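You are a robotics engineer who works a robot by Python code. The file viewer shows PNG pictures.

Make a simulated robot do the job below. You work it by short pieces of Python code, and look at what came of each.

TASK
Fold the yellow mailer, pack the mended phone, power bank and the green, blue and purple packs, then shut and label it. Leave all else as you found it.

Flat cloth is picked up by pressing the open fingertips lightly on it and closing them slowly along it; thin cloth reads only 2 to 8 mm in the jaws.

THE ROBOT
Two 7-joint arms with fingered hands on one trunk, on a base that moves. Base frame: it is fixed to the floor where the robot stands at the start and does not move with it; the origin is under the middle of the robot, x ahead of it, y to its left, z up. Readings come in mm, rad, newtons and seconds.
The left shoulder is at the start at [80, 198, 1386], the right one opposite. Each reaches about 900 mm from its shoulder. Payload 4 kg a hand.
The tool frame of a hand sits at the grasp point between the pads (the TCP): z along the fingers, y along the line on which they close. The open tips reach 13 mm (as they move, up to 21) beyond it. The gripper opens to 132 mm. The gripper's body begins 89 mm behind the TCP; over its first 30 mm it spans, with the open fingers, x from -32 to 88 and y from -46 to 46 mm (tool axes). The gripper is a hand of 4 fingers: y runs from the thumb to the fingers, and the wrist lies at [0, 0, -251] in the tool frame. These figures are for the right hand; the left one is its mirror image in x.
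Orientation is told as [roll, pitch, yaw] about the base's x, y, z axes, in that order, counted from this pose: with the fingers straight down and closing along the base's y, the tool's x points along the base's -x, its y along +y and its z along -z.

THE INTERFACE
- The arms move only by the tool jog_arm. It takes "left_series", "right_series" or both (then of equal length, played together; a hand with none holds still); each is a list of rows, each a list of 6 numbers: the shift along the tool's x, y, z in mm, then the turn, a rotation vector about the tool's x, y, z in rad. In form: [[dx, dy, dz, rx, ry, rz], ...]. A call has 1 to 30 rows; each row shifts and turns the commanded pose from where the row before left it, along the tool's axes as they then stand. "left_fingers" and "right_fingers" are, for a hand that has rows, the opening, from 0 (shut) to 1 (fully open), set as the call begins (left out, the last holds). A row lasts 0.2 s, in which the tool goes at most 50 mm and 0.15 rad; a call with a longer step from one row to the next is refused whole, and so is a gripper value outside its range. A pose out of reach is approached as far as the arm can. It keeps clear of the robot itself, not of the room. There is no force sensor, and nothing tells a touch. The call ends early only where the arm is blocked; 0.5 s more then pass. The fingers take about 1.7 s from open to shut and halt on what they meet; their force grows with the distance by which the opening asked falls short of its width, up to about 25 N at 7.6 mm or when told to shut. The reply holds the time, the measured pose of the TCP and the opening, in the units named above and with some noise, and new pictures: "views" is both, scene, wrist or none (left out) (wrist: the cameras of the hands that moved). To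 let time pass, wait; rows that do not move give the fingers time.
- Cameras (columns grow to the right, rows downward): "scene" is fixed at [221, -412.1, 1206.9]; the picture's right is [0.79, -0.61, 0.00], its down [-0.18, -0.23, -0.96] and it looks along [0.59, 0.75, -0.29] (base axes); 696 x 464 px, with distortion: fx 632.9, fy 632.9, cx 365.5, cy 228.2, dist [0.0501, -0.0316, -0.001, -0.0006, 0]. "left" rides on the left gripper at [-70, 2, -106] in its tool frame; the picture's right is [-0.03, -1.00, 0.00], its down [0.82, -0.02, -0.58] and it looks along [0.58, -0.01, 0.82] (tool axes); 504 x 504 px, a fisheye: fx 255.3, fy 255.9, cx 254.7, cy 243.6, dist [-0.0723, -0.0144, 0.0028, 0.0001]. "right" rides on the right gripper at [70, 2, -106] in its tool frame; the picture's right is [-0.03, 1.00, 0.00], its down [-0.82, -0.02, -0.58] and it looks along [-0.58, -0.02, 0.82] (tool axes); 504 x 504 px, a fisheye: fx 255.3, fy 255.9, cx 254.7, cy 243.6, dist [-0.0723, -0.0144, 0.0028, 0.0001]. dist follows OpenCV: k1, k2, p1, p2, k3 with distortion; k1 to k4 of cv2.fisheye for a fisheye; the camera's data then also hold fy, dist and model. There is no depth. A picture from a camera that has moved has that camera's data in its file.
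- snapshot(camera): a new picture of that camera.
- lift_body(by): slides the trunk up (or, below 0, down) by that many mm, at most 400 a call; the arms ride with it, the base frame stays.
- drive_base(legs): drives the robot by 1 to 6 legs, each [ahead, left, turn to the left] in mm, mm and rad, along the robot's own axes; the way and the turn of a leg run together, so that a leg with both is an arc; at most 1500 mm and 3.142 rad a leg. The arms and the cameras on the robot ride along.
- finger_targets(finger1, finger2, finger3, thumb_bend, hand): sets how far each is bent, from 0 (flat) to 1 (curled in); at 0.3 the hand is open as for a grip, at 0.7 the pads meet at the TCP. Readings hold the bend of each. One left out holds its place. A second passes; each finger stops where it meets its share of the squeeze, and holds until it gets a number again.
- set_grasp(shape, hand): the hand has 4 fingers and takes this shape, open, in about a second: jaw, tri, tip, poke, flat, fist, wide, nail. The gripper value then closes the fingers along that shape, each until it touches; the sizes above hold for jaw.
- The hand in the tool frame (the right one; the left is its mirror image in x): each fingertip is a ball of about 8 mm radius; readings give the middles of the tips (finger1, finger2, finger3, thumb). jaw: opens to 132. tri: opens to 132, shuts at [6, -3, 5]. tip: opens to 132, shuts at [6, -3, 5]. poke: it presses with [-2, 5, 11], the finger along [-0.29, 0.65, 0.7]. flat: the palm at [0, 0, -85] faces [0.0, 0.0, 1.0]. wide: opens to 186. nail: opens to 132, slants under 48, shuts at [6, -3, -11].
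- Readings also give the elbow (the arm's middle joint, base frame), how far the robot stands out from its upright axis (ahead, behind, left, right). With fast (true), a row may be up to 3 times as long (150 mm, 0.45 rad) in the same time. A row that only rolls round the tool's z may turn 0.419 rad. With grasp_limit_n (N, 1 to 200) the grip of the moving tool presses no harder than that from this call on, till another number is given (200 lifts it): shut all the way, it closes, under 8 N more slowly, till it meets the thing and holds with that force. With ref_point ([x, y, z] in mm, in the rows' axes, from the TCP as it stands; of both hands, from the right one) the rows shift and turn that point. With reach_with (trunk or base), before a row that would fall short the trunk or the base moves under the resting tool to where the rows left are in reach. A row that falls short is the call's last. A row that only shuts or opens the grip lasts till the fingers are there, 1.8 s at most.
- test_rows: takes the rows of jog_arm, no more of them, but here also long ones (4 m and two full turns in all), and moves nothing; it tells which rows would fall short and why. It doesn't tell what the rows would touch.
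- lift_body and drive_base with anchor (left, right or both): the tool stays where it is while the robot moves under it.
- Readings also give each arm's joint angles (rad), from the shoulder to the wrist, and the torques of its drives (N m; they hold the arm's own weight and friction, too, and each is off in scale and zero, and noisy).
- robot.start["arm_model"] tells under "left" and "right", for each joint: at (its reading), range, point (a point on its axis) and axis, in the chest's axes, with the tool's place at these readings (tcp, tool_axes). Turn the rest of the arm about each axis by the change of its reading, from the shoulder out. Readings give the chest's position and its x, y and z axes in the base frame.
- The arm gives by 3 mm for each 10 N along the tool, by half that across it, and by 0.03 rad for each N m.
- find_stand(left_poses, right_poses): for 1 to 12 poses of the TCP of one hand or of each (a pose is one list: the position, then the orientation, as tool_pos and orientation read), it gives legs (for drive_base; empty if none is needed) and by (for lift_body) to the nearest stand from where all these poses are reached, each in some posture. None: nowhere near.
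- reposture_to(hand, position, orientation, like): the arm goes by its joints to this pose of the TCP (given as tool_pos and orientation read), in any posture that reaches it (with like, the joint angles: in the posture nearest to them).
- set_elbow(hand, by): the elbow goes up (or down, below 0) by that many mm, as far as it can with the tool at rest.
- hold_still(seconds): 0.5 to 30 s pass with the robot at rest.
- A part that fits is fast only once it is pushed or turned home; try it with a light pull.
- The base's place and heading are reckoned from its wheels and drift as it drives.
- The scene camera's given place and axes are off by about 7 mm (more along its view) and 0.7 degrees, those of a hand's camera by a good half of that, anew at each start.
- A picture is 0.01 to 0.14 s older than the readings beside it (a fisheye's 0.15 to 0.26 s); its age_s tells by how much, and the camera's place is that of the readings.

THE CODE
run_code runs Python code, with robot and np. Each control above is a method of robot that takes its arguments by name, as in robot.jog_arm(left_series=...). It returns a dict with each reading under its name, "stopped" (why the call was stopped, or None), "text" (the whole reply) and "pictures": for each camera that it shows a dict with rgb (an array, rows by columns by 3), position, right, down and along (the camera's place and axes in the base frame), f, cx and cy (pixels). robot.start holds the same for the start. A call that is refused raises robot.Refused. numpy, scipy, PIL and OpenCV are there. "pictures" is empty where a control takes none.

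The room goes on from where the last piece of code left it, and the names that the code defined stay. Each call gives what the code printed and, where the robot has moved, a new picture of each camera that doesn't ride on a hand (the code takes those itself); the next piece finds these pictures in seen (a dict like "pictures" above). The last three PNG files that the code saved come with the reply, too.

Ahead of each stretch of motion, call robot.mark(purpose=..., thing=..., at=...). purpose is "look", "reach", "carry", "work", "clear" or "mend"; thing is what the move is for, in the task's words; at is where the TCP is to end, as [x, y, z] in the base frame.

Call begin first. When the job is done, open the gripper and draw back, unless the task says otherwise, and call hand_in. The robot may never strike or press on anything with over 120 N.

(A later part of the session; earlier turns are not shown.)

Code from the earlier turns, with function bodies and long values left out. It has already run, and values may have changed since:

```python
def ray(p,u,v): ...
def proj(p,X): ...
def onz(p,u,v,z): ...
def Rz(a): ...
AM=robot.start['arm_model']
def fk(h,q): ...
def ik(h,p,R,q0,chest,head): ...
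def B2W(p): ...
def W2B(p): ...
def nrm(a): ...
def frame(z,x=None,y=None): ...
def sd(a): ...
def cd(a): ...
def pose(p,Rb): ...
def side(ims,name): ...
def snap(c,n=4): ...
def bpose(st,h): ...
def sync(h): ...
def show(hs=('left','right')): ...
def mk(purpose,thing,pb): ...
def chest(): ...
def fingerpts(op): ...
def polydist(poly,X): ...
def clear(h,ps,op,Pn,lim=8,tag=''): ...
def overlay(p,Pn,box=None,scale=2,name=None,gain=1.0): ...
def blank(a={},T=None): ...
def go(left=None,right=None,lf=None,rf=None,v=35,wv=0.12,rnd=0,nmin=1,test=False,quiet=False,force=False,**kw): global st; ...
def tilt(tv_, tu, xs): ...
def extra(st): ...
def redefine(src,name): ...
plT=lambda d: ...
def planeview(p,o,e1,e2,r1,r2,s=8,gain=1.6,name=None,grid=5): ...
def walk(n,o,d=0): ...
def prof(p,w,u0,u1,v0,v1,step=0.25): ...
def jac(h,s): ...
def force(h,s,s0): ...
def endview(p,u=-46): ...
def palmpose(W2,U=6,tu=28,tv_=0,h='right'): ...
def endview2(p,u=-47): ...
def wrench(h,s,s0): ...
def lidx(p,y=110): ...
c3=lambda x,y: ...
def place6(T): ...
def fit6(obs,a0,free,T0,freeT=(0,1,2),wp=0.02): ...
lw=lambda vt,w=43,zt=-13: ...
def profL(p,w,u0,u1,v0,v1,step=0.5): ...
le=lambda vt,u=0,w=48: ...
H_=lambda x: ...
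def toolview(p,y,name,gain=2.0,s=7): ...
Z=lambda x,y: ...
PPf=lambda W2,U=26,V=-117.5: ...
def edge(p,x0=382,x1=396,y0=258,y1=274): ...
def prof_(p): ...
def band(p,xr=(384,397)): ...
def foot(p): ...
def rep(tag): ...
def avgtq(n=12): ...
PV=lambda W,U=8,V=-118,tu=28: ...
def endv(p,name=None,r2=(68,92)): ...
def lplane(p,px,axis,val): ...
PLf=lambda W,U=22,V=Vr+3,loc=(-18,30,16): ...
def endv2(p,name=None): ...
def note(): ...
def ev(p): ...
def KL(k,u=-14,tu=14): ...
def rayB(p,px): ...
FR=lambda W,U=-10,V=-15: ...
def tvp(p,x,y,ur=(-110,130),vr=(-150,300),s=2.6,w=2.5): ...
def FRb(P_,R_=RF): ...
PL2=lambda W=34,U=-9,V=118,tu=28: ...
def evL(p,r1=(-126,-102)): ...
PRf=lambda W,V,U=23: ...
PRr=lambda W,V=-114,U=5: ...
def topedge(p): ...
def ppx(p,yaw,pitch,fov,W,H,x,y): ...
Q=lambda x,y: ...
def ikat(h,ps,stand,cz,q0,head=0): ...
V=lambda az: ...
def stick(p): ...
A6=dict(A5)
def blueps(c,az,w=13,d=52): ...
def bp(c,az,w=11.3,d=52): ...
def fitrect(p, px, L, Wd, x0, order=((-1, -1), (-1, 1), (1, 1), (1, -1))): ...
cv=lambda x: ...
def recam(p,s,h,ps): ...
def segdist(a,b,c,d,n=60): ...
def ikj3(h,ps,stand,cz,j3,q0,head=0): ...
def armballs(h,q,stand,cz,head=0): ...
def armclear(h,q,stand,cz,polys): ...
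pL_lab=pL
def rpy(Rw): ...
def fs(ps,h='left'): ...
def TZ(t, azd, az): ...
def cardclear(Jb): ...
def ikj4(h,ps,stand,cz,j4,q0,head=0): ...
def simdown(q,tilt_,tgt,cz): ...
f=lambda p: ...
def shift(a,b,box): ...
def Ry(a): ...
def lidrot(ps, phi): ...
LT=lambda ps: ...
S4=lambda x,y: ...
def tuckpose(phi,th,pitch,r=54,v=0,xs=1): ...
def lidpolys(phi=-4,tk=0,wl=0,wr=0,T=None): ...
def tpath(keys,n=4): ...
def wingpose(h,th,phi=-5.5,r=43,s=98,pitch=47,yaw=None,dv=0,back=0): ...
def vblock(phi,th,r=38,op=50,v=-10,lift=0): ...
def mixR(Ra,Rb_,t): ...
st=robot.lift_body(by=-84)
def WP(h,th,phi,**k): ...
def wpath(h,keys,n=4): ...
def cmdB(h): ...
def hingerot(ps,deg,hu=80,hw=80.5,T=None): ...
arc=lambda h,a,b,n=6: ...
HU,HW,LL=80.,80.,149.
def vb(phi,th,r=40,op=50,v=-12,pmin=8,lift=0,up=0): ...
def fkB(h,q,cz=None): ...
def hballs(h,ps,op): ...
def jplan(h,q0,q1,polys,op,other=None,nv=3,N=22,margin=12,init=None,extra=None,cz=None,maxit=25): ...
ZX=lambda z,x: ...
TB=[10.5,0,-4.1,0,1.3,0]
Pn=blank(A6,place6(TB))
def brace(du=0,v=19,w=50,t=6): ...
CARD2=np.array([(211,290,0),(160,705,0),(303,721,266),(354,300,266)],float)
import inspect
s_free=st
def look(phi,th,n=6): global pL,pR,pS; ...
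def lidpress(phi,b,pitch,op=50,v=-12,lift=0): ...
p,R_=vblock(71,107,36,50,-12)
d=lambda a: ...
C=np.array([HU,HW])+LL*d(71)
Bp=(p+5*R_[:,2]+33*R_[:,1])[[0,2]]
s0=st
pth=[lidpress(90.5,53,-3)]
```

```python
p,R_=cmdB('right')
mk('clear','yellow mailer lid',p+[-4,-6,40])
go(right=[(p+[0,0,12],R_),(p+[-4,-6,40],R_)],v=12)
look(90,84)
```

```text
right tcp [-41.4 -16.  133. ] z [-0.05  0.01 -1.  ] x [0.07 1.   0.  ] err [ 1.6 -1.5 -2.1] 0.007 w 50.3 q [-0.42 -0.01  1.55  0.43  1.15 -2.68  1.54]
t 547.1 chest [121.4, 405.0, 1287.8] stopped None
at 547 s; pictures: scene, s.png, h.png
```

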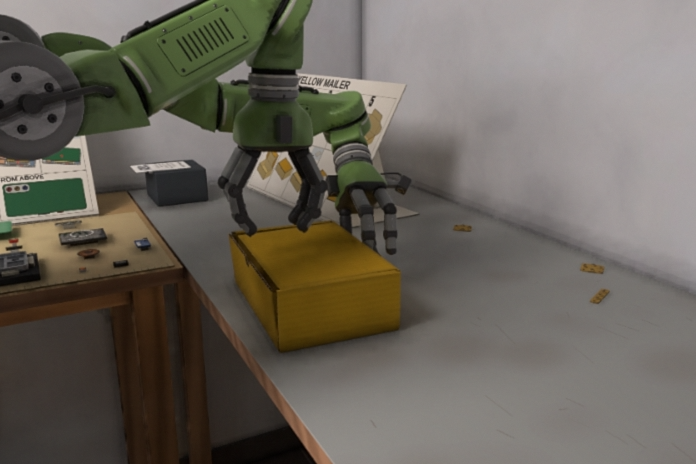

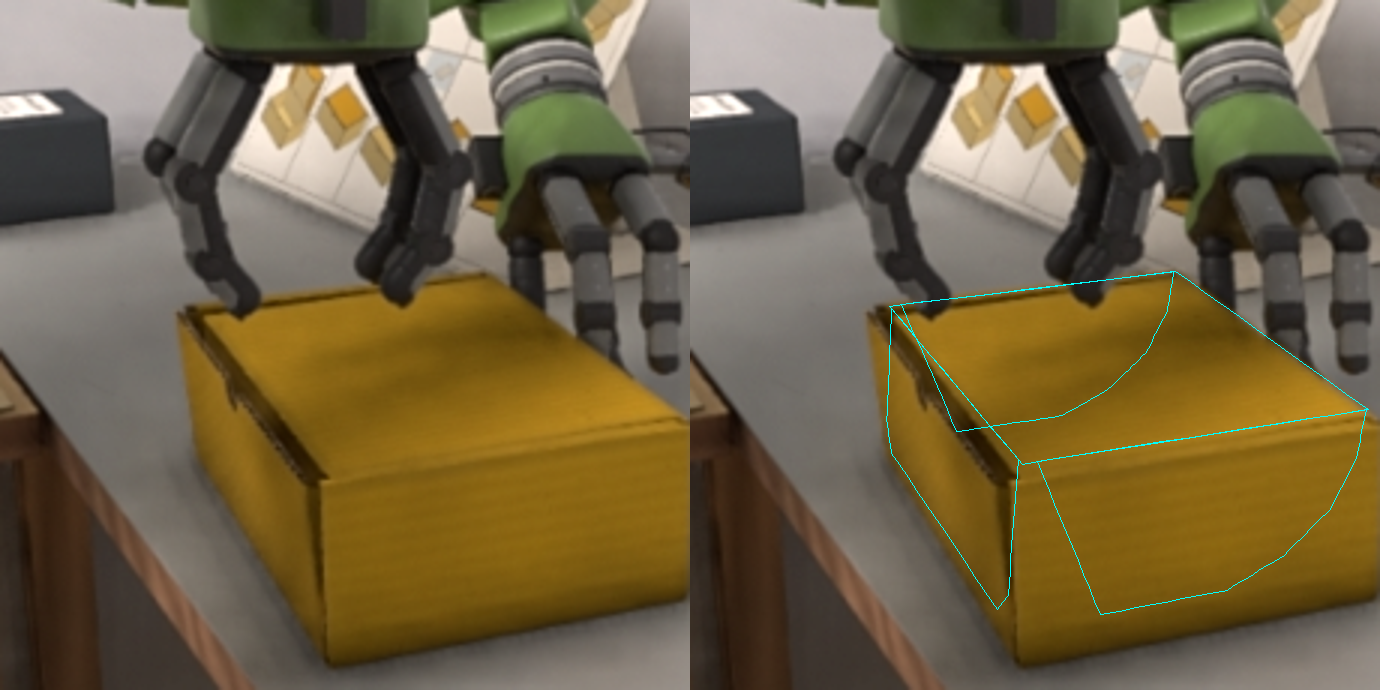

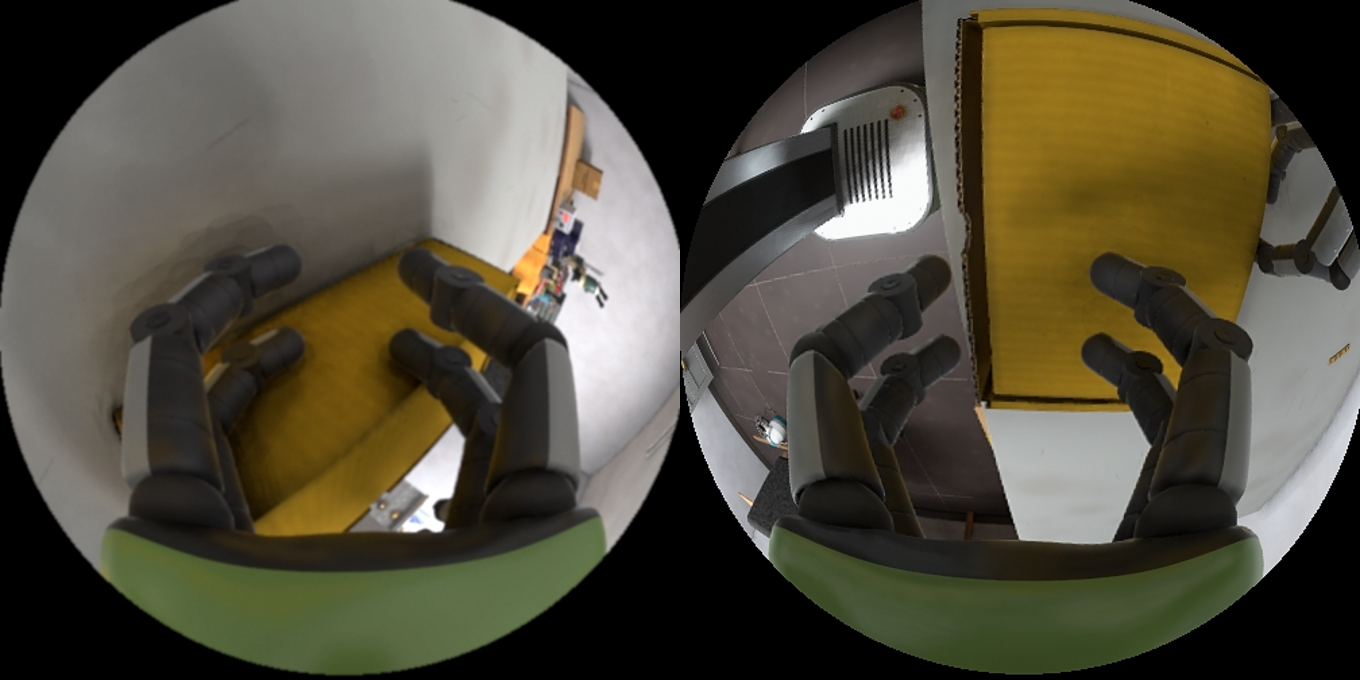

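```python
pS=snap('scene',16)
a=overlay(pS,{},(110,140,230,220),6,gain=1.3)
c=proj(pL_lab,np.array([B2W([-40,675,70])]))[0]; print(c, W2B(pL_lab['position']))
b=overlay(pL_lab,{},(int(c[0])-60,int(c[1])-60,int(c[0])+60,int(c[1])+60),5,gain=1.3)
side([a,b],'s.png')
overlay(pL_lab,{},None,2).save('h.png')
```

```text
[311.03 212.39] [ 55.51 501.53 405.35]
at 547 s; pictures: s.png, h.png
```

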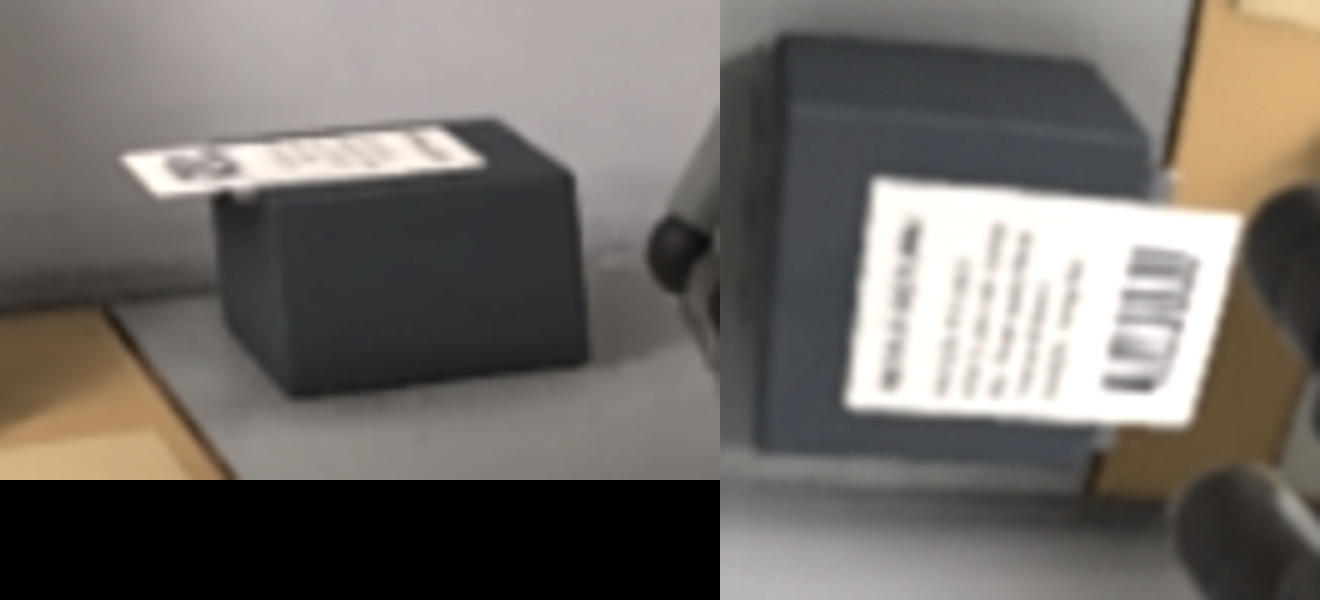

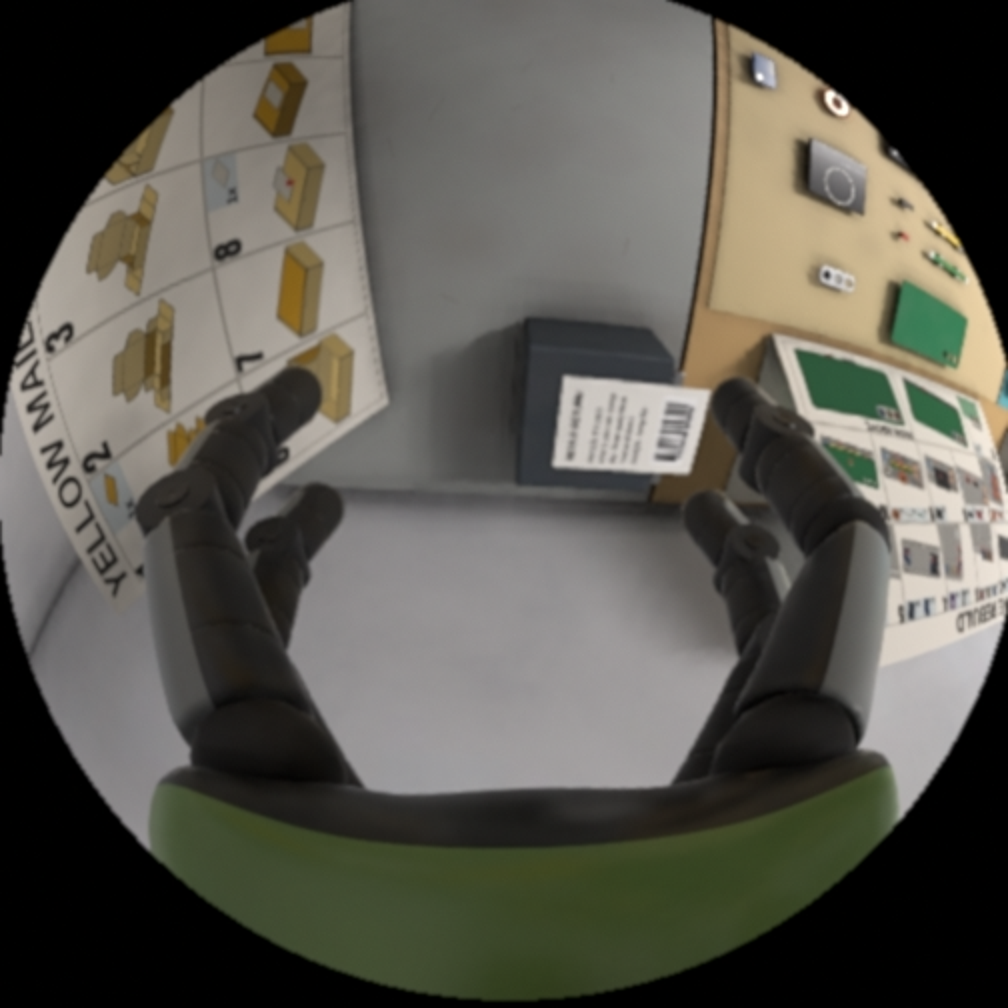

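```python
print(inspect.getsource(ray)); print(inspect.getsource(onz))
def tri(obs):
    A=np.zeros((3,3)); b=np.zeros(3); L=[]
    for p,(x,y) in obs:
        d=nrm(np.array(ray(p,x,y)).ravel()); o=np.array(p['position'],float); M=np.eye(3)-np.outer(d,d); A+=M; b+=M@o; L.append((o,M))
    X=np.linalg.solve(A,b); return W2B(X).round(1),[round(float(np.linalg.norm(M@(X-o))),1) for o,M in L]
S=lambda x,y:(x/6+110-.5,y/6+140-.5); Hh=lambda x,y:((x-720)/5+251-.5,y/5+152-.5)
for n,s_,h_ in [('lab u-,v+',(120,155),(1190,428)),('lab u-,v-',(157,198),(1243,215)),('lab u+,v-',(488,165),(872,177)),('lab u+,v+',(442,126),(846,408)),
               ('disp top u+,v-',(575,175),(790,105)),('disp top u-,v-',(285,202),(1143,135)),('disp top u+,v+',(497,118),(765,452)),('disp bot u-,v-',(290,397),(1093,62)),('disp bot u+,v-',(590,362),(780,36)),('bar v-',(250,196),(1165,172))]:
    print(n,tri([(pS,S(*s_)),(pL_lab,Hh(*h_))]), 'hand-only at w=70',W2B(onz(pL_lab,*Hh(*h_),920)).round(1))
overlay(pS,{},(0,60,230,300),4,gain=1.2).save('s.png')
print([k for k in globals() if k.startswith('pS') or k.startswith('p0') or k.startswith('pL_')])
```

```text
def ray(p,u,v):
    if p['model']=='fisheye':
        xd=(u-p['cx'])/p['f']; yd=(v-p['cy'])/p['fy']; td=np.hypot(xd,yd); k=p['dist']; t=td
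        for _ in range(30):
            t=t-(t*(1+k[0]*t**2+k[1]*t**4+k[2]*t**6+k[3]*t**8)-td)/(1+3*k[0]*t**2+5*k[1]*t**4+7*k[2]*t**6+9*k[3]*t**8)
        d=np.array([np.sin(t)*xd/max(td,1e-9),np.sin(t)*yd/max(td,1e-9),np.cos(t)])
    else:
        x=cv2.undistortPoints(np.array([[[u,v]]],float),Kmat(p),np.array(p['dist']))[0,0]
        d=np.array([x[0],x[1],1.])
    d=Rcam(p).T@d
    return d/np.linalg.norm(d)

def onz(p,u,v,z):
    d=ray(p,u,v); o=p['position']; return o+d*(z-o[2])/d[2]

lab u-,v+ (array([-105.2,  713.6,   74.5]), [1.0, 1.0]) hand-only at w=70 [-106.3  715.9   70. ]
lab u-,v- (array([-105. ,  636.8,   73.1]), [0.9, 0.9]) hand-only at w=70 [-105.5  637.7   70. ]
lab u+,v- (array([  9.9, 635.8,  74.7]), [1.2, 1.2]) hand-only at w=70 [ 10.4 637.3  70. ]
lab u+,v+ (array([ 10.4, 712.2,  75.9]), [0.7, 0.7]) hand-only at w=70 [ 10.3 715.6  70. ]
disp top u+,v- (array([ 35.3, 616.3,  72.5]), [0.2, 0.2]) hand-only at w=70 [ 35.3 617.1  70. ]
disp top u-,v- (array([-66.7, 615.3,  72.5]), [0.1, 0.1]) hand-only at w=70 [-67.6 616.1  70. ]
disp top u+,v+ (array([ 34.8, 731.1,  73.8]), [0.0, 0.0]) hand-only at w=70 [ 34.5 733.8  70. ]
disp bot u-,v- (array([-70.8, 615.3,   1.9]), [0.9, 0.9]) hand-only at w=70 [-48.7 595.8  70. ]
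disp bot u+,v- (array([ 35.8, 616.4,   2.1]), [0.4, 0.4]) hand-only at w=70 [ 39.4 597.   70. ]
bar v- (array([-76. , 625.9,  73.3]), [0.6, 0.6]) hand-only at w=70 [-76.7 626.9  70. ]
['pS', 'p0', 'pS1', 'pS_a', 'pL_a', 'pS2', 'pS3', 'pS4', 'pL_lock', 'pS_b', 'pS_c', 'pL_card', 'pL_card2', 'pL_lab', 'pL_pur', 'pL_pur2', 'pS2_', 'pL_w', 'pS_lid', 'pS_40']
at 547 s; pictures: s.png
```

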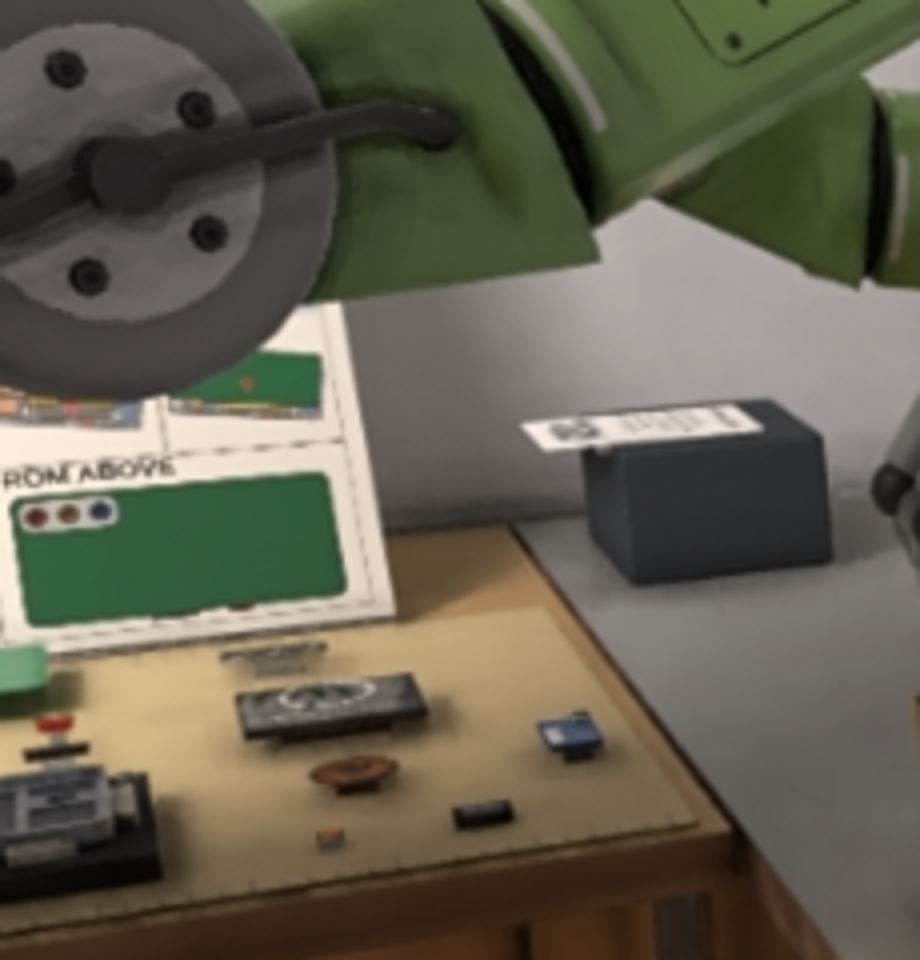

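```python
print('bench card corner',tri([(pS,(398/4-.5,60+617/4-.5)),(pL_lab,(775/2-.5,335/2-.5))]))
```

```text
bench card corner (array([-190.2,  599.7,    4.3]), [1.2, 1.2])
at 547 s; pictures: none, as the robot has not moved
```

```python
print(np.array(AM['left']['range']).T, fingerpts(0), fingerpts(24))
def labgrasp(sx=1,yaw=8,pitch=5,pt=(-93,652,72),back=0):
    z=np.array([sd(yaw)*cd(pitch),cd(yaw)*cd(pitch),-sd(pitch)]); Rb=frame(z,x=(sx*cd(yaw),-sx*sd(yaw),0))
    return (np.array(pt,float)-18*sx*Rb[:,0]-(5+back)*z,Rb)
ch,hd=chest(); rng=np.random.default_rng(1); lo,hi=np.array(AM['left']['range']).T
def sols(h,ps,n=40,cz=None):
    ch,hd=chest()
    if cz: ch=ch.copy(); ch[2]=cz
    lo,hi=np.array(AM[h]['range']).T; out=[]
    for i in range(n):
        q,e1,e2,J=ik(h,*pose(*ps),lo+(hi-lo)*rng.random(7),ch,hd)
        if e1<1 and e2<0.01 and all(np.abs(q-o[0]).max()>0.6 for o in out): out.append((q,W2B(J[3]),W2B(J[5])))
    for o in sorted(out,key=lambda o:o[0][0]): print('  ',o[0].round(2),'elb',o[1].round(),'wr',o[2].round())
    return out
for sx in (1,-1):
    print('grasp sx',sx); sols('left',labgrasp(sx))
    print('place sx',sx); sols('left',LT((np.array([-14,63,116.]),frame((cd(33),0,-sd(33)),x=(0,-sx,0)))))
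```

```text
[[-1.87 -1.15 -0.45  0.03 -2.86 -2.86 -3.  ]
 [ 1.87  2.16  1.66  2.57  2.86  2.86  3.  ]] [(33, -95), (np.float64(39.0), np.float64(-46.0)), (np.float64(22.0), np.float64(-18.0)), (8.0, np.float64(5.0))] [(33, -95), (np.float64(44.41935483870968), np.float64(-47.935483870967744)), (np.float64(31.29032258064516), np.float64(-19.161290322580644)), (20.0, np.float64(5.0))]
grasp sx 1
   [ 0.64 -0.29  0.57  1.3   1.42  1.03  1.2 ] elb [-406.  240.  126.] wr [-146.  402.   94.]
   [ 0.64  0.22 -0.45  1.9   1.48  1.04  1.1 ] elb [-407.  240.  102.] wr [-146.  402.   94.]
   [ 0.64 -0.59  1.48  0.38  1.15  1.03  1.62] elb [-385.  254.  220.] wr [-146.  402.   94.]
   [ 0.64 -0.56  1.27  0.66 -1.36 -1.02 -1.1 ] elb [-394.  248.  192.] wr [-146.  402.   94.]
   [ 0.64 -0.3   0.59  1.29 -1.17 -1.03 -1.38] elb [-406.  241.  127.] wr [-146.  402.   94.]
   [ 0.64  0.22 -0.45  1.9  -1.1  -1.04 -1.48] elb [-407.  240.  102.] wr [-146.  402.   94.]
place sx 1
   [-0.49 -0.27  0.3   2.14  2.27  1.51 -0.01] elb [-438.  225.  110.] wr [-209.   79.  253.]
   [-0.49 -0.87  1.25  1.52  2.32  1.2   0.22] elb [-462.  241.  187.] wr [-209.   79.  253.]
   [-0.49  0.06 -0.32  2.47  2.26  1.55 -0.05] elb [-433.  222.   99.] wr [-209.   79.  253.]
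   [-0.48 -0.44  0.59  1.97 -0.03 -1.44 -2.28] elb [-445.  230.  125.] wr [-209.   79.  253.]
   [-0.48 -1.1   1.58  1.28 -0.25 -1.06 -2.22] elb [-467.  244.  230.] wr [-209.   79.  253.]
grasp sx -1
   [ 0.64 -0.14  0.25  1.52  1.46  1.04 -2.01] elb [-407.  240.  109.] wr [-146.  402.   94.]
   [ 0.64 -0.55  1.23  0.7   1.25  1.02 -1.67] elb [-395.  247.  188.] wr [-146.  402.   94.]
   [ 0.64 -0.49  1.04  0.9  -1.28 -1.02  1.92] elb [-400.  244.  166.] wr [-146.  402.   94.]
   [ 0.64  0.12 -0.26  1.81 -1.1  -1.05  1.65] elb [-407.  240.  100.] wr [-146.  402.   94.]
place sx -1
   [-0.49 -1.15  1.66  1.22  2.32  1.02 -2.75] elb [-468.  244.  240.] wr [-209.   79.  253.]
   [-0.49 -0.7   0.99  1.71  2.31  1.31 -3.  ] elb [-456.  236.  159.] wr [-209.   79.  253.]
   [-0.48 -0.25  0.25  2.17  0.01 -1.51  0.86] elb [-437.  225.  108.] wr [-209.   79.  253.]
   [-0.48  0.12 -0.45  2.54  0.03 -1.54  0.86] elb [-434.  223.  101.] wr [-209.   79.  253.]
   [-0.48 -1.15  1.66  1.22 -0.27 -1.02  0.93] elb [-468.  244.  240.] wr [-209.   79.  253.]
   [-0.48 -0.65  0.91  1.76 -0.08 -1.34  0.87] elb [-454.  235.  151.] wr [-209.   79.  253.]
at 547 s; pictures: none, as the robot has not moved
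```

```python
def boxpolys(u0,u1,v0,v1,w1,nm,T=None):
    c=np.array([[u0,v0],[u1,v0],[u1,v1],[u0,v1]],float); out={}
    out[nm+'top']=np.c_[c,np.full(4,w1)]
    for i in range(4):
        a,b=c[i],c[(i+1)%4]; out[nm+str(i)]=np.array([[*a,0],[*b,0],[*b,w1],[*a,w1]],float)
    if T is not None: out={k:v@Rz(np.radians(T[2])).T+[T[0],T[1],0] for k,v in out.items()}
    return out
OB={**boxpolys(-84,81,-119,119,81,'box',TB),**boxpolys(-70,36,615,733,72,'disp'),'card':np.array(CARD2,float),
    'bcard':np.array([(-190,600,0),(-600,590,0),(-600,700,300),(-190,710,300)],float),'parts':np.array([(-165,240,32),(-700,240,32),(-700,600,32),(-165,600,32)],float)}
G0=labgrasp(-1,2,6); PRE=labgrasp(-1,2,6,back=95)
ch,hd=chest()
q0=np.array(st['left_joint angles'])
qg,e1,e2,J=ik('left',*pose(*PRE),np.array([0.5,-0.5,1.2,0.9,-1.2,-1.1,1.9]),ch,hd); print(qg,e1,e2,[W2B(j).round() for j in J])
q_,e1,e2,J=ik('left',*pose(*G0),qg,ch,hd); print(q_,e1,e2,[W2B(j).round() for j in J])
clear('left',G0,24,OB,lim=20); clear('left',PRE,24,OB,lim=20)
RW=LT((np.array([20,-150,170.]),frame((0.15,0.3,-0.94),x=(0,1,0))))
import time; t0=time.time()
qs,ps_,via=jplan('left',q0,qg,OB,24,other=hballs('right',cmdB('right'),50),margin=25)
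print(time.time()-t0)
for q,p in zip(qs,ps_):
    J=fk('left',q)[2]; Jb=[W2B(Rz(hd)@j+ch).round() for j in J]
    print(q.round(2),p[0].round(),p[1][:,2].round(2),'knee',Jb[2],'elb',Jb[3],'wr',Jb[5])
```

```text
[ 0.34 -0.61  1.15  0.93 -1.05 -1.52  2.09] 0.000698658243406773 5.0063833722641755e-06 [array([-435.,  223.,  538.]), array([-435.,  223.,  438.]), array([-528.,  199.,  300.]), array([-414.,  228.,  175.]), array([-323.,  252.,  130.]), array([-123.,  303.,  109.]), array([-121.,  373.,  101.])]
[ 0.59 -0.42  1.07  0.79 -1.2  -1.2   1.98] 0.000659848578358888 3.214421336656606e-06 [array([-435.,  223.,  538.]), array([-435.,  223.,  438.]), array([-495.,  189.,  285.]), array([-380.,  253.,  173.]), array([-300.,  298.,  125.]), array([-120.,  398.,   99.]), array([-117.,  467.,   91.])]
 left [-111.  648.   73.] disp0:mid-y-x:14 disp3:mid-y-x:13 parts:palm:16 TABLE:prox-y-x:22
 left [-114.  553.   82.] parts:palm:20
29.64542007446289
[ 0.02  0.84  0.37  0.23  1.41 -1.94  2.11] [119.  10.  52.] [-0.15 -0.69 -0.7 ] knee [-310.  215.  327.] elb [-140.  204.  302.] wr [158. 185. 229.]
[ 0.05  0.74  0.49  0.31  1.35 -1.9   2.07] [141.  36.  57.] [-0.04 -0.67 -0.74] knee [-322.  220.  314.] elb [-152.  215.  291.] wr [152. 206. 242.]
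[ 0.09  0.63  0.6   0.38  1.29 -1.86  2.03] [158.  64.  64.] [ 0.07 -0.64 -0.76] knee [-336.  223.  303.] elb [-165.  224.  280.] wr [141. 225. 256.]
[ 0.12  0.52  0.71  0.45  1.22 -1.82  2.  ] [170.  92.  72.] [ 0.17 -0.59 -0.79] knee [-351.  225.  293.] elb [-181.  231.  272.] wr [127. 241. 270.]
[ 0.14  0.41  0.83  0.5   1.13 -1.79  1.98] [175. 119.  80.] [ 0.26 -0.53 -0.81] knee [-367.  226.  284.] elb [-197.  235.  265.] wr [109. 252. 283.]
[ 0.15  0.3   0.96  0.54  1.03 -1.77  1.97] [173. 145.  84.] [ 0.33 -0.44 -0.83] knee [-385.  226.  278.] elb [-215.  237.  260.] wr [ 90. 256. 294.]
[ 0.15  0.18  1.09  0.56  0.91 -1.75  1.97] [164. 170.  85.] [ 0.37 -0.34 -0.87] knee [-404.  225.  273.] elb [-233.  235.  258.] wr [ 71. 254. 302.]
[ 0.13  0.07  1.22  0.56  0.77 -1.75  1.98] [150. 194.  83.] [ 0.39 -0.21 -0.89] knee [-423.  223.  271.] elb [-252.  232.  258.] wr [ 51. 248. 308.]
[ 0.12 -0.04  1.34  0.56  0.63 -1.75  2.  ] [132. 219.  81.] [ 0.4  -0.07 -0.92] knee [-442.  223.  270.] elb [-271.  228.  259.] wr [ 32. 238. 311.]
[ 0.09 -0.15  1.44  0.56  0.47 -1.75  2.02] [112. 246.  80.] [ 0.39  0.07 -0.92] knee [-460.  223.  272.] elb [-289.  224.  261.] wr [ 14. 227. 311.]
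[ 0.07 -0.25  1.53  0.57  0.31 -1.75  2.04] [ 92. 273.  81.] [ 0.37  0.22 -0.9 ] knee [-476.  223.  276.] elb [-305.  221.  261.] wr [ -2. 218. 307.]
[ 0.05 -0.34  1.57  0.59  0.16 -1.75  2.05] [ 72. 300.  81.] [ 0.35  0.36 -0.87] knee [-491.  224.  280.] elb [-320.  219.  258.] wr [-16. 210. 299.]
[ 0.04 -0.42  1.59  0.62  0.02 -1.75  2.06] [ 54. 326.  81.] [ 0.33  0.48 -0.81] knee [-502.  226.  284.] elb [-334.  218.  252.] wr [-29. 205. 286.]
[ 0.03 -0.48  1.57  0.67 -0.12 -1.74  2.06] [ 36. 352.  81.] [ 0.3   0.59 -0.75] knee [-512.  227.  289.] elb [-346.  219.  244.] wr [-40. 204. 269.]
[ 0.04 -0.53  1.54  0.72 -0.25 -1.73  2.06] [ 18. 378.  80.] [ 0.27  0.69 -0.67] knee [-519.  227.  293.] elb [-358.  219.  234.] wr [-51. 205. 249.]
[ 0.05 -0.57  1.49  0.78 -0.37 -1.72  2.06] [ -0. 404.  79.] [ 0.24  0.77 -0.59] knee [-525.  226.  296.] elb [-369.  221.  224.] wr [-62. 211. 228.]
[ 0.08 -0.59  1.44  0.82 -0.49 -1.69  2.06] [-19. 430.  79.] [ 0.21  0.83 -0.51] knee [-529.  223.  299.] elb [-379.  223.  214.] wr [-72. 220. 207.]
[ 0.11 -0.61  1.38  0.86 -0.61 -1.67  2.06] [-37. 457.  80.] [ 0.18  0.89 -0.42] knee [-531.  220.  300.] elb [-388.  224.  205.] wr [-81. 234. 187.]
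[ 0.16 -0.62  1.33  0.88 -0.72 -1.63  2.06] [-56. 483.  81.] [ 0.14  0.93 -0.34] knee [-532.  215.  301.] elb [-395.  226.  197.] wr [-90. 250. 167.]
[ 0.22 -0.62  1.27  0.9  -0.83 -1.6   2.07] [-75. 509.  82.] [ 0.1   0.96 -0.26] knee [-531.  210.  301.] elb [-402.  227.  189.] wr [-100.  267.  147.]
[ 0.27 -0.61  1.21  0.91 -0.94 -1.56  2.08] [-95. 532.  83.] [ 0.07  0.98 -0.18] knee [-530.  204.  301.] elb [-408.  228.  182.] wr [-111.  286.  128.]
[ 0.34 -0.61  1.15  0.93 -1.05 -1.52  2.09] [-114.  553.   82.] [ 0.03  0.99 -0.1 ] knee [-528.  199.  300.] elb [-414.  228.  175.] wr [-123.  303.  109.]
at 547 s; pictures: none, as the robot has not moved
```

```python
pl,Rl=bpose(st,'left')
mk('clear','yellow mailer',pl+[0,0,70])
st=robot.lift_body(by=70); print(st['stopped']); sync('left'); sync('right'); show()
pS=snap('scene',6); pL=snap('left',3); pR=snap('right',3)
side([overlay(pL,{},None,1.35,gain=1.3),overlay(pR,boxpolys(-80,81,-119,119,79,'box',TB),None,1.35)],'h.png')
```

```text
None
left tcp [119.5  12.3 119.4] z [-0.16 -0.7  -0.7 ] x [-0.99  0.14  0.08] err [0. 0. 0.] 0.0 w 34.1 q [ 0.02  0.84  0.37  0.24  1.41 -1.94  2.11]
right tcp [-42.1 -15.1 201.8] z [-0.05  0.01 -1.  ] x [0.07 1.   0.  ] err [0. 0. 0.] 0.0 w 50.3 q [-0.42 -0.01  1.56  0.4   1.13 -2.65  1.52]
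t 548.6 chest [122.4, 406.1, 1358.9] stopped None
at 549 s; pictures: scene, h.png
```

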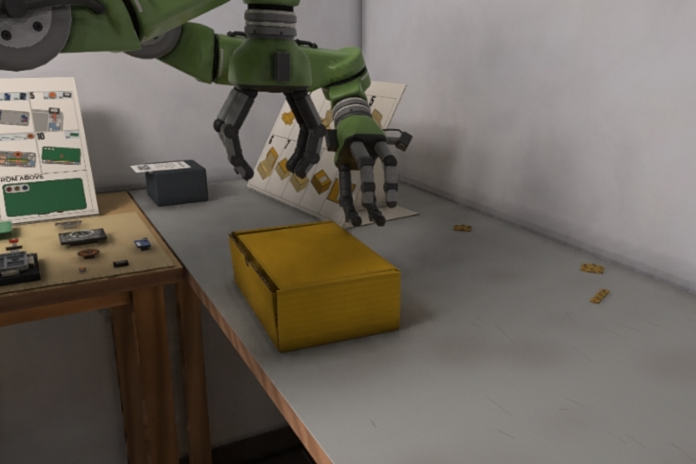

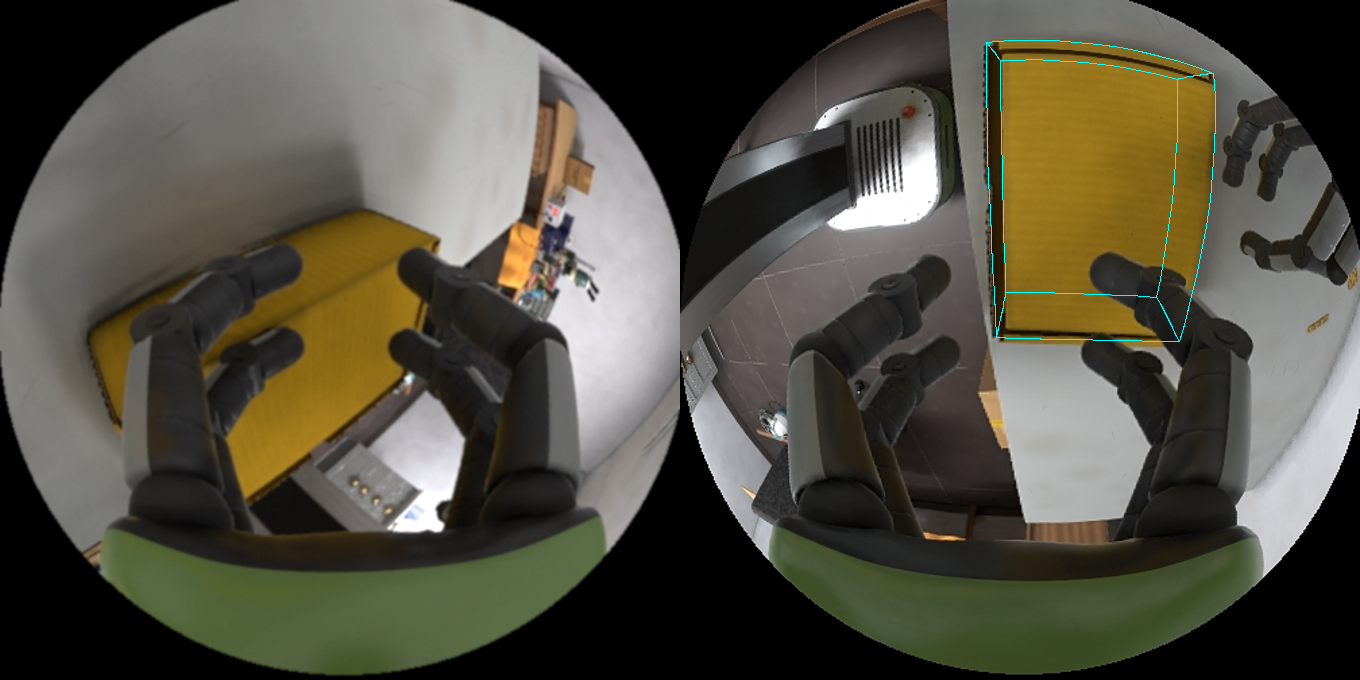

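```python
ch,hd=chest(); q0=np.array(st['left_joint angles'])
qg,e1,e2,J=ik('left',*pose(*PRE),np.array([0.35,-0.4,1.0,0.8,-1.0,-1.5,2.0]),ch,hd); print(qg,e1,e2,[W2B(j).round() for j in J])
q_,e1,e2,J=ik('left',*pose(*G0),qg,ch,hd); print(q_,e1,e2,[W2B(j).round() for j in J])
ex=lambda qs,P:0.6*np.maximum(0,np.interp(np.linspace(0,1,len(P)),[0,.75,1],[115,110,80])-np.array([p[0][2] for p in P]))
qs,ps_,via=jplan('left',q0,qg,OB,24,other=hballs('right',cmdB('right'),50),margin=25,extra=ex,maxit=18)
for q,p in zip(qs,ps_):
    J=fk('left',q)[2]; Jb=[W2B(Rz(hd)@j+ch).round() for j in J]
    print(q.round(2),p[0].round(),p[1][:,2].round(2),'elb',Jb[3],'fore',Jb[4],'wr',Jb[5])
wps=ps_[2:-1:2]+[PRE]
P=go(left=wps,v=40,wv=0.13,test=True)
```

```text
[ 0.33 -0.45  0.92  0.83 -1.1  -1.51  2.26] 0.00023183421408342288 3.1424837874542444e-06 [array([-434.,  224.,  609.]), array([-434.,  224.,  509.]), array([-504.,  206.,  358.]), array([-399.,  233.,  224.]), array([-317.,  254.,  164.]), array([-123.,  303.,  109.]), array([-121.,  373.,  101.])]
[ 0.59 -0.25  0.82  0.7  -1.3  -1.2   2.19] 0.0007138591102942743 3.465866774075037e-06 [array([-434.,  224.,  609.]), array([-434.,  224.,  509.]), array([-471.,  204.,  347.]), array([-365.,  262.,  224.]), array([-293.,  302.,  161.]), array([-120.,  398.,   99.]), array([-117.,  467.,   91.])]
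[ 0.02  0.84  0.37  0.24  1.41 -1.94  2.11] [120.  12. 122.] [-0.15 -0.7  -0.7 ] elb [-139.  206.  372.] fore [-47. 200. 324.] wr [158. 187. 299.]
[ 0.03  0.64  0.52  0.43  1.23 -1.92  1.94] [135.  48. 108.] [-0.02 -0.57 -0.82] elb [-165.  209.  341.] fore [-67. 203. 308.] wr [140. 191. 314.]
[ 0.03  0.45  0.67  0.62  1.05 -1.9   1.78] [146.  88. 109.] [ 0.13 -0.43 -0.89] elb [-194.  212.  318.] fore [-92. 206. 298.] wr [112. 196. 333.]
[ 0.04  0.28  0.81  0.77  0.87 -1.88  1.67] [150. 132. 122.] [ 0.28 -0.27 -0.92] elb [-223.  215.  301.] fore [-119.  210.  294.] wr [ 80. 201. 353.]
[ 0.05  0.13  0.92  0.89  0.68 -1.86  1.61] [148. 179. 140.] [ 0.39 -0.11 -0.91] elb [-248.  217.  291.] fore [-144.  213.  293.] wr [ 49. 206. 369.]
[ 0.06  0.02  1.01  0.95  0.5  -1.83  1.63] [141. 227. 154.] [ 0.46  0.06 -0.89] elb [-267.  219.  287.] fore [-163.  216.  293.] wr [ 26. 211. 377.]
[ 0.07 -0.04  1.07  0.95  0.32 -1.8   1.74] [132. 275. 159.] [ 0.46  0.23 -0.86] elb [-278.  222.  285.] fore [-174.  220.  291.] wr [ 16. 217. 374.]
[ 0.08 -0.06  1.09  0.9   0.15 -1.77  1.92] [122. 321. 153.] [ 0.42  0.39 -0.82] elb [-281.  224.  286.] fore [-177.  224.  287.] wr [ 17. 223. 359.]
[ 0.1  -0.05  1.09  0.81 -0.01 -1.74  2.15] [111. 363. 141.] [ 0.34  0.52 -0.78] elb [-278.  227.  288.] fore [-174.  228.  280.] wr [ 25. 232. 338.]
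[ 0.12 -0.    1.06  0.7  -0.14 -1.74  2.39] [ 98. 401. 128.] [ 0.25  0.63 -0.74] elb [-270.  231.  291.] fore [-168.  235.  274.] wr [ 36. 243. 313.]
[ 0.15  0.06  1.03  0.59 -0.23 -1.75  2.62] [ 84. 434. 117.] [ 0.14  0.7  -0.69] elb [-259.  236.  295.] fore [-158.  243.  270.] wr [ 48. 257. 292.]
[ 0.19  0.13  0.98  0.5  -0.28 -1.79  2.79] [ 69. 463. 112.] [ 0.04  0.75 -0.66] elb [-246.  243.  301.] fore [-147.  254.  270.] wr [ 59. 275. 279.]
[ 0.23  0.21  0.93  0.43 -0.28 -1.85  2.9 ] [ 53. 488. 112.] [-0.07  0.76 -0.64] elb [-233.  253.  308.] fore [-136.  267.  273.] wr [ 69. 296. 274.]
[ 0.27  0.27  0.89  0.39 -0.27 -1.93  2.95] [ 35. 510. 115.] [-0.16  0.76 -0.63] elb [-223.  263.  314.] fore [-128.  281.  276.] wr [ 76. 318. 273.]
[ 0.3   0.32  0.85  0.38 -0.25 -1.99  2.95] [ 18. 528. 119.] [-0.24  0.75 -0.61] elb [-218.  273.  317.] fore [-124.  294.  278.] wr [ 79. 339. 273.]
[ 0.34  0.33  0.81  0.39 -0.25 -2.03  2.92] [ -1. 544. 119.] [-0.3   0.75 -0.59] elb [-219.  280.  314.] fore [-125.  304.  274.] wr [ 75. 355. 267.]
[ 0.36  0.29  0.8   0.42 -0.3  -2.03  2.85] [-20. 556. 113.] [-0.33  0.77 -0.55] elb [-227.  282.  304.] fore [-135.  308.  262.] wr [ 64. 364. 252.]
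[ 0.37  0.21  0.8   0.48 -0.39 -1.99  2.76] [-40. 566. 102.] [-0.33  0.81 -0.49] elb [-245.  279.  286.] fore [-155.  306.  243.] wr [ 44. 363. 226.]
[ 0.37  0.08  0.82  0.55 -0.53 -1.9   2.65] [-61. 572.  91.] [-0.3   0.86 -0.41] elb [-273.  271.  266.] fore [-184.  297.  218.] wr [ 14. 355. 194.]
[ 0.36 -0.08  0.84  0.64 -0.71 -1.79  2.53] [-81. 572.  82.] [-0.22  0.92 -0.31] elb [-309.  260.  246.] fore [-222.  284.  195.] wr [-25. 340. 161.]
[ 0.35 -0.26  0.88  0.73 -0.9  -1.65  2.4 ] [-99. 567.  79.] [-0.11  0.97 -0.21] elb [-352.  246.  231.] fore [-267.  269.  175.] wr [-72. 322. 131.]
[ 0.33 -0.45  0.92  0.83 -1.1  -1.51  2.26] [-114.  553.   82.] [ 0.03  0.99 -0.1 ] elb [-399.  233.  224.] fore [-317.  254.  164.] wr [-123.  303.  109.]
32 rows every row is in reach
at 549 s; pictures: scene
```

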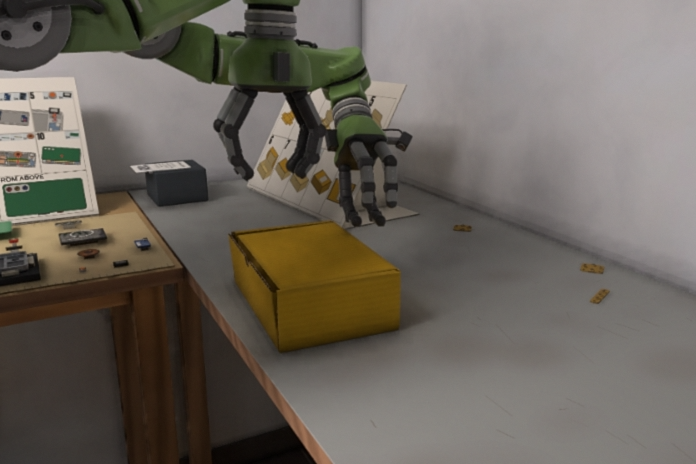

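```python
ts=np.linspace(0,1,11)
p0=fkB('left',q0)[0]; p1=PRE[0]; c1=np.array([125,230,135.]); c2=np.array([-95,400,120.])
bez=lambda t,a,b,c,d:(1-t)**3*a+3*(1-t)**2*t*b+3*(1-t)*t*t*c+t**3*d
wps=[]; q=q0
Rh=hballs('right',cmdB('right'),50)
def chk(h,ps,op,polys,other=None):
    X,r=hballs(h,ps,op); o={k:(polydist(v,X)-r).min() for k,v in polys.items()}; k=min(o,key=o.get)
    s=f'{k}:{o[k]:.0f} table:{(X[:,2]-r).min():.0f}'
    if other is not None: s+=f' other:{(np.linalg.norm(X[:,None]-other[0][None],axis=2)-other[1][None]-r[:,None]).min():.0f}'
    return s
for t in ts[1:]:
    Rb=fkB('left',q0+(qg-q0)*t)[1]; ps=(bez(t,p0,c1,c2,p1),Rb if t<1 else PRE[1]); wps.append(ps)
    q,e1,e2,J=ik('left',*pose(*ps),q,ch,hd)
    print(q.round(2),round(e1,1),ps[0].round(),ps[1][:,2].round(2),'fore',W2B(J[4]).round(),'wr',W2B(J[5]).round(),chk('left',ps,24,OB,Rh))
P=go(left=wps,v=40,wv=0.13,test=True)
```

```text
[ 0.05  0.66  0.65  0.27  1.27 -2.09  2.31] 0.0 [115.  76. 125.] [-0.12 -0.52 -0.84] fore [-61. 213. 334.] wr [147. 207. 338.] boxtop:23 table:101 other:103
[ 0.07  0.5   0.87  0.32  1.13 -2.23  2.45] 0.0 [ 99. 137. 127.] [-0.1  -0.32 -0.94] fore [-80. 219. 339.] wr [126. 217. 364.] boxtop:41 table:106 other:124
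[ 0.07  0.33  1.04  0.39  0.98 -2.36  2.54] 0.0 [ 75. 196. 126.] [-0.09 -0.09 -0.99] fore [-105.  221.  336.] wr [ 98. 219. 376.] boxtop:65 table:110 other:127
[ 0.07  0.14  1.16  0.51  0.8  -2.44  2.58] 0.0 [ 45. 253. 125.] [-0.08  0.14 -0.99] fore [-135.  221.  322.] wr [ 67. 219. 373.] boxtop:106 table:107 other:118
[ 0.07 -0.03  1.19  0.69  0.57 -2.47  2.54] 0.0 [ 12. 307. 121.] [-0.08  0.36 -0.93] fore [-167.  220.  299.] wr [ 32. 217. 355.] boxtop:133 table:101 other:99
[ 0.07 -0.19  1.16  0.87  0.28 -2.39  2.43] 0.0 [-22. 359. 116.] [-0.08  0.56 -0.83] fore [-203.  222.  270.] wr [ -3. 219. 324.] parts:136 table:93 other:88
[ 0.09 -0.32  1.1   1.   -0.06 -2.21  2.29] 0.0 [-54. 410. 110.] [-0.07  0.73 -0.68] fore [-241.  225.  240.] wr [-38. 227. 281.] parts:104 table:84 other:96
[ 0.13 -0.42  1.03  1.05 -0.39 -1.98  2.19] 0.0 [-82. 459. 102.] [-0.05  0.86 -0.51] fore [-277.  232.  211.] wr [-71. 242. 229.] parts:75 table:74 other:129
[ 0.21 -0.46  0.94  1.03 -0.73 -1.73  2.16] 0.0 [-103.  507.   93.] [-0.01  0.95 -0.31] fore [-305.  241.  184.] wr [-100.  268.  171.] parts:46 table:54 other:185
[ 0.33 -0.41  0.81  0.93 -1.09 -1.51  2.22] 0.0 [-114.  553.   82.] [ 0.03  0.99 -0.1 ] fore [-319.  254.  157.] wr [-123.  303.  109.] parts:21 table:32 other:246
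19 rows every row is in reach
at 549 s; pictures: scene
```

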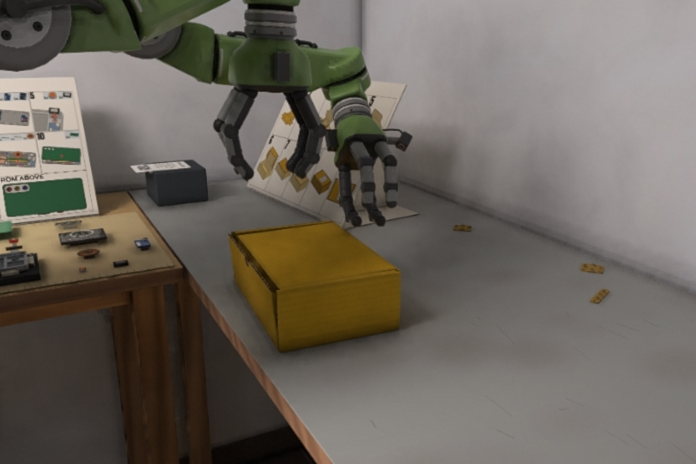

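```python
mk('reach','label',PRE[0])
go(left=wps,lf=26,v=36,wv=0.11)
print(W2B(st['left_elbow']) if 'left_elbow' in st else [k for k in st])
pL=snap('left',6); pS=snap('scene',6); pL_pre=pL
LAB={'lab':np.array([[-105,636.5,72],[10,636,72],[10,712.5,72],[-105,713.5,72]],float),'d':boxpolys(-69,35.5,615.5,732,70.5,'d')['d0'],'d3':boxpolys(-69,35.5,615.5,732,70.5,'d')['d3']}
overlay(pL,{},None,2,gain=1.3).save('h.png')
c=proj(pL,np.array([B2W([-70,650,60])]))[0].astype(int); bx=(c[0]-90,c[1]-130,c[0]+90,c[1]+110)
side([overlay(pL,{},bx,3.8,gain=1.5),overlay(pL,LAB,bx,3.8,gain=1.5)],'s.png'); print(bx)
```

```text
left tcp [-116.6  554.9   83.7] z [ 0.04  0.99 -0.1 ] x [-1.    0.04  0.  ] err [-2.1  1.7  1.2] 0.003 w 25.8 q [ 0.33 -0.39  0.77  0.97 -1.09 -1.51  2.21]
t 553.5 chest [119.7, 407.7, 1359.9] stopped None
[-407.15  233.57  213.7 ]
(np.int64(183), np.int64(-8), np.int64(363), np.int64(232))
at 553 s; pictures: scene, h.png, s.png
```

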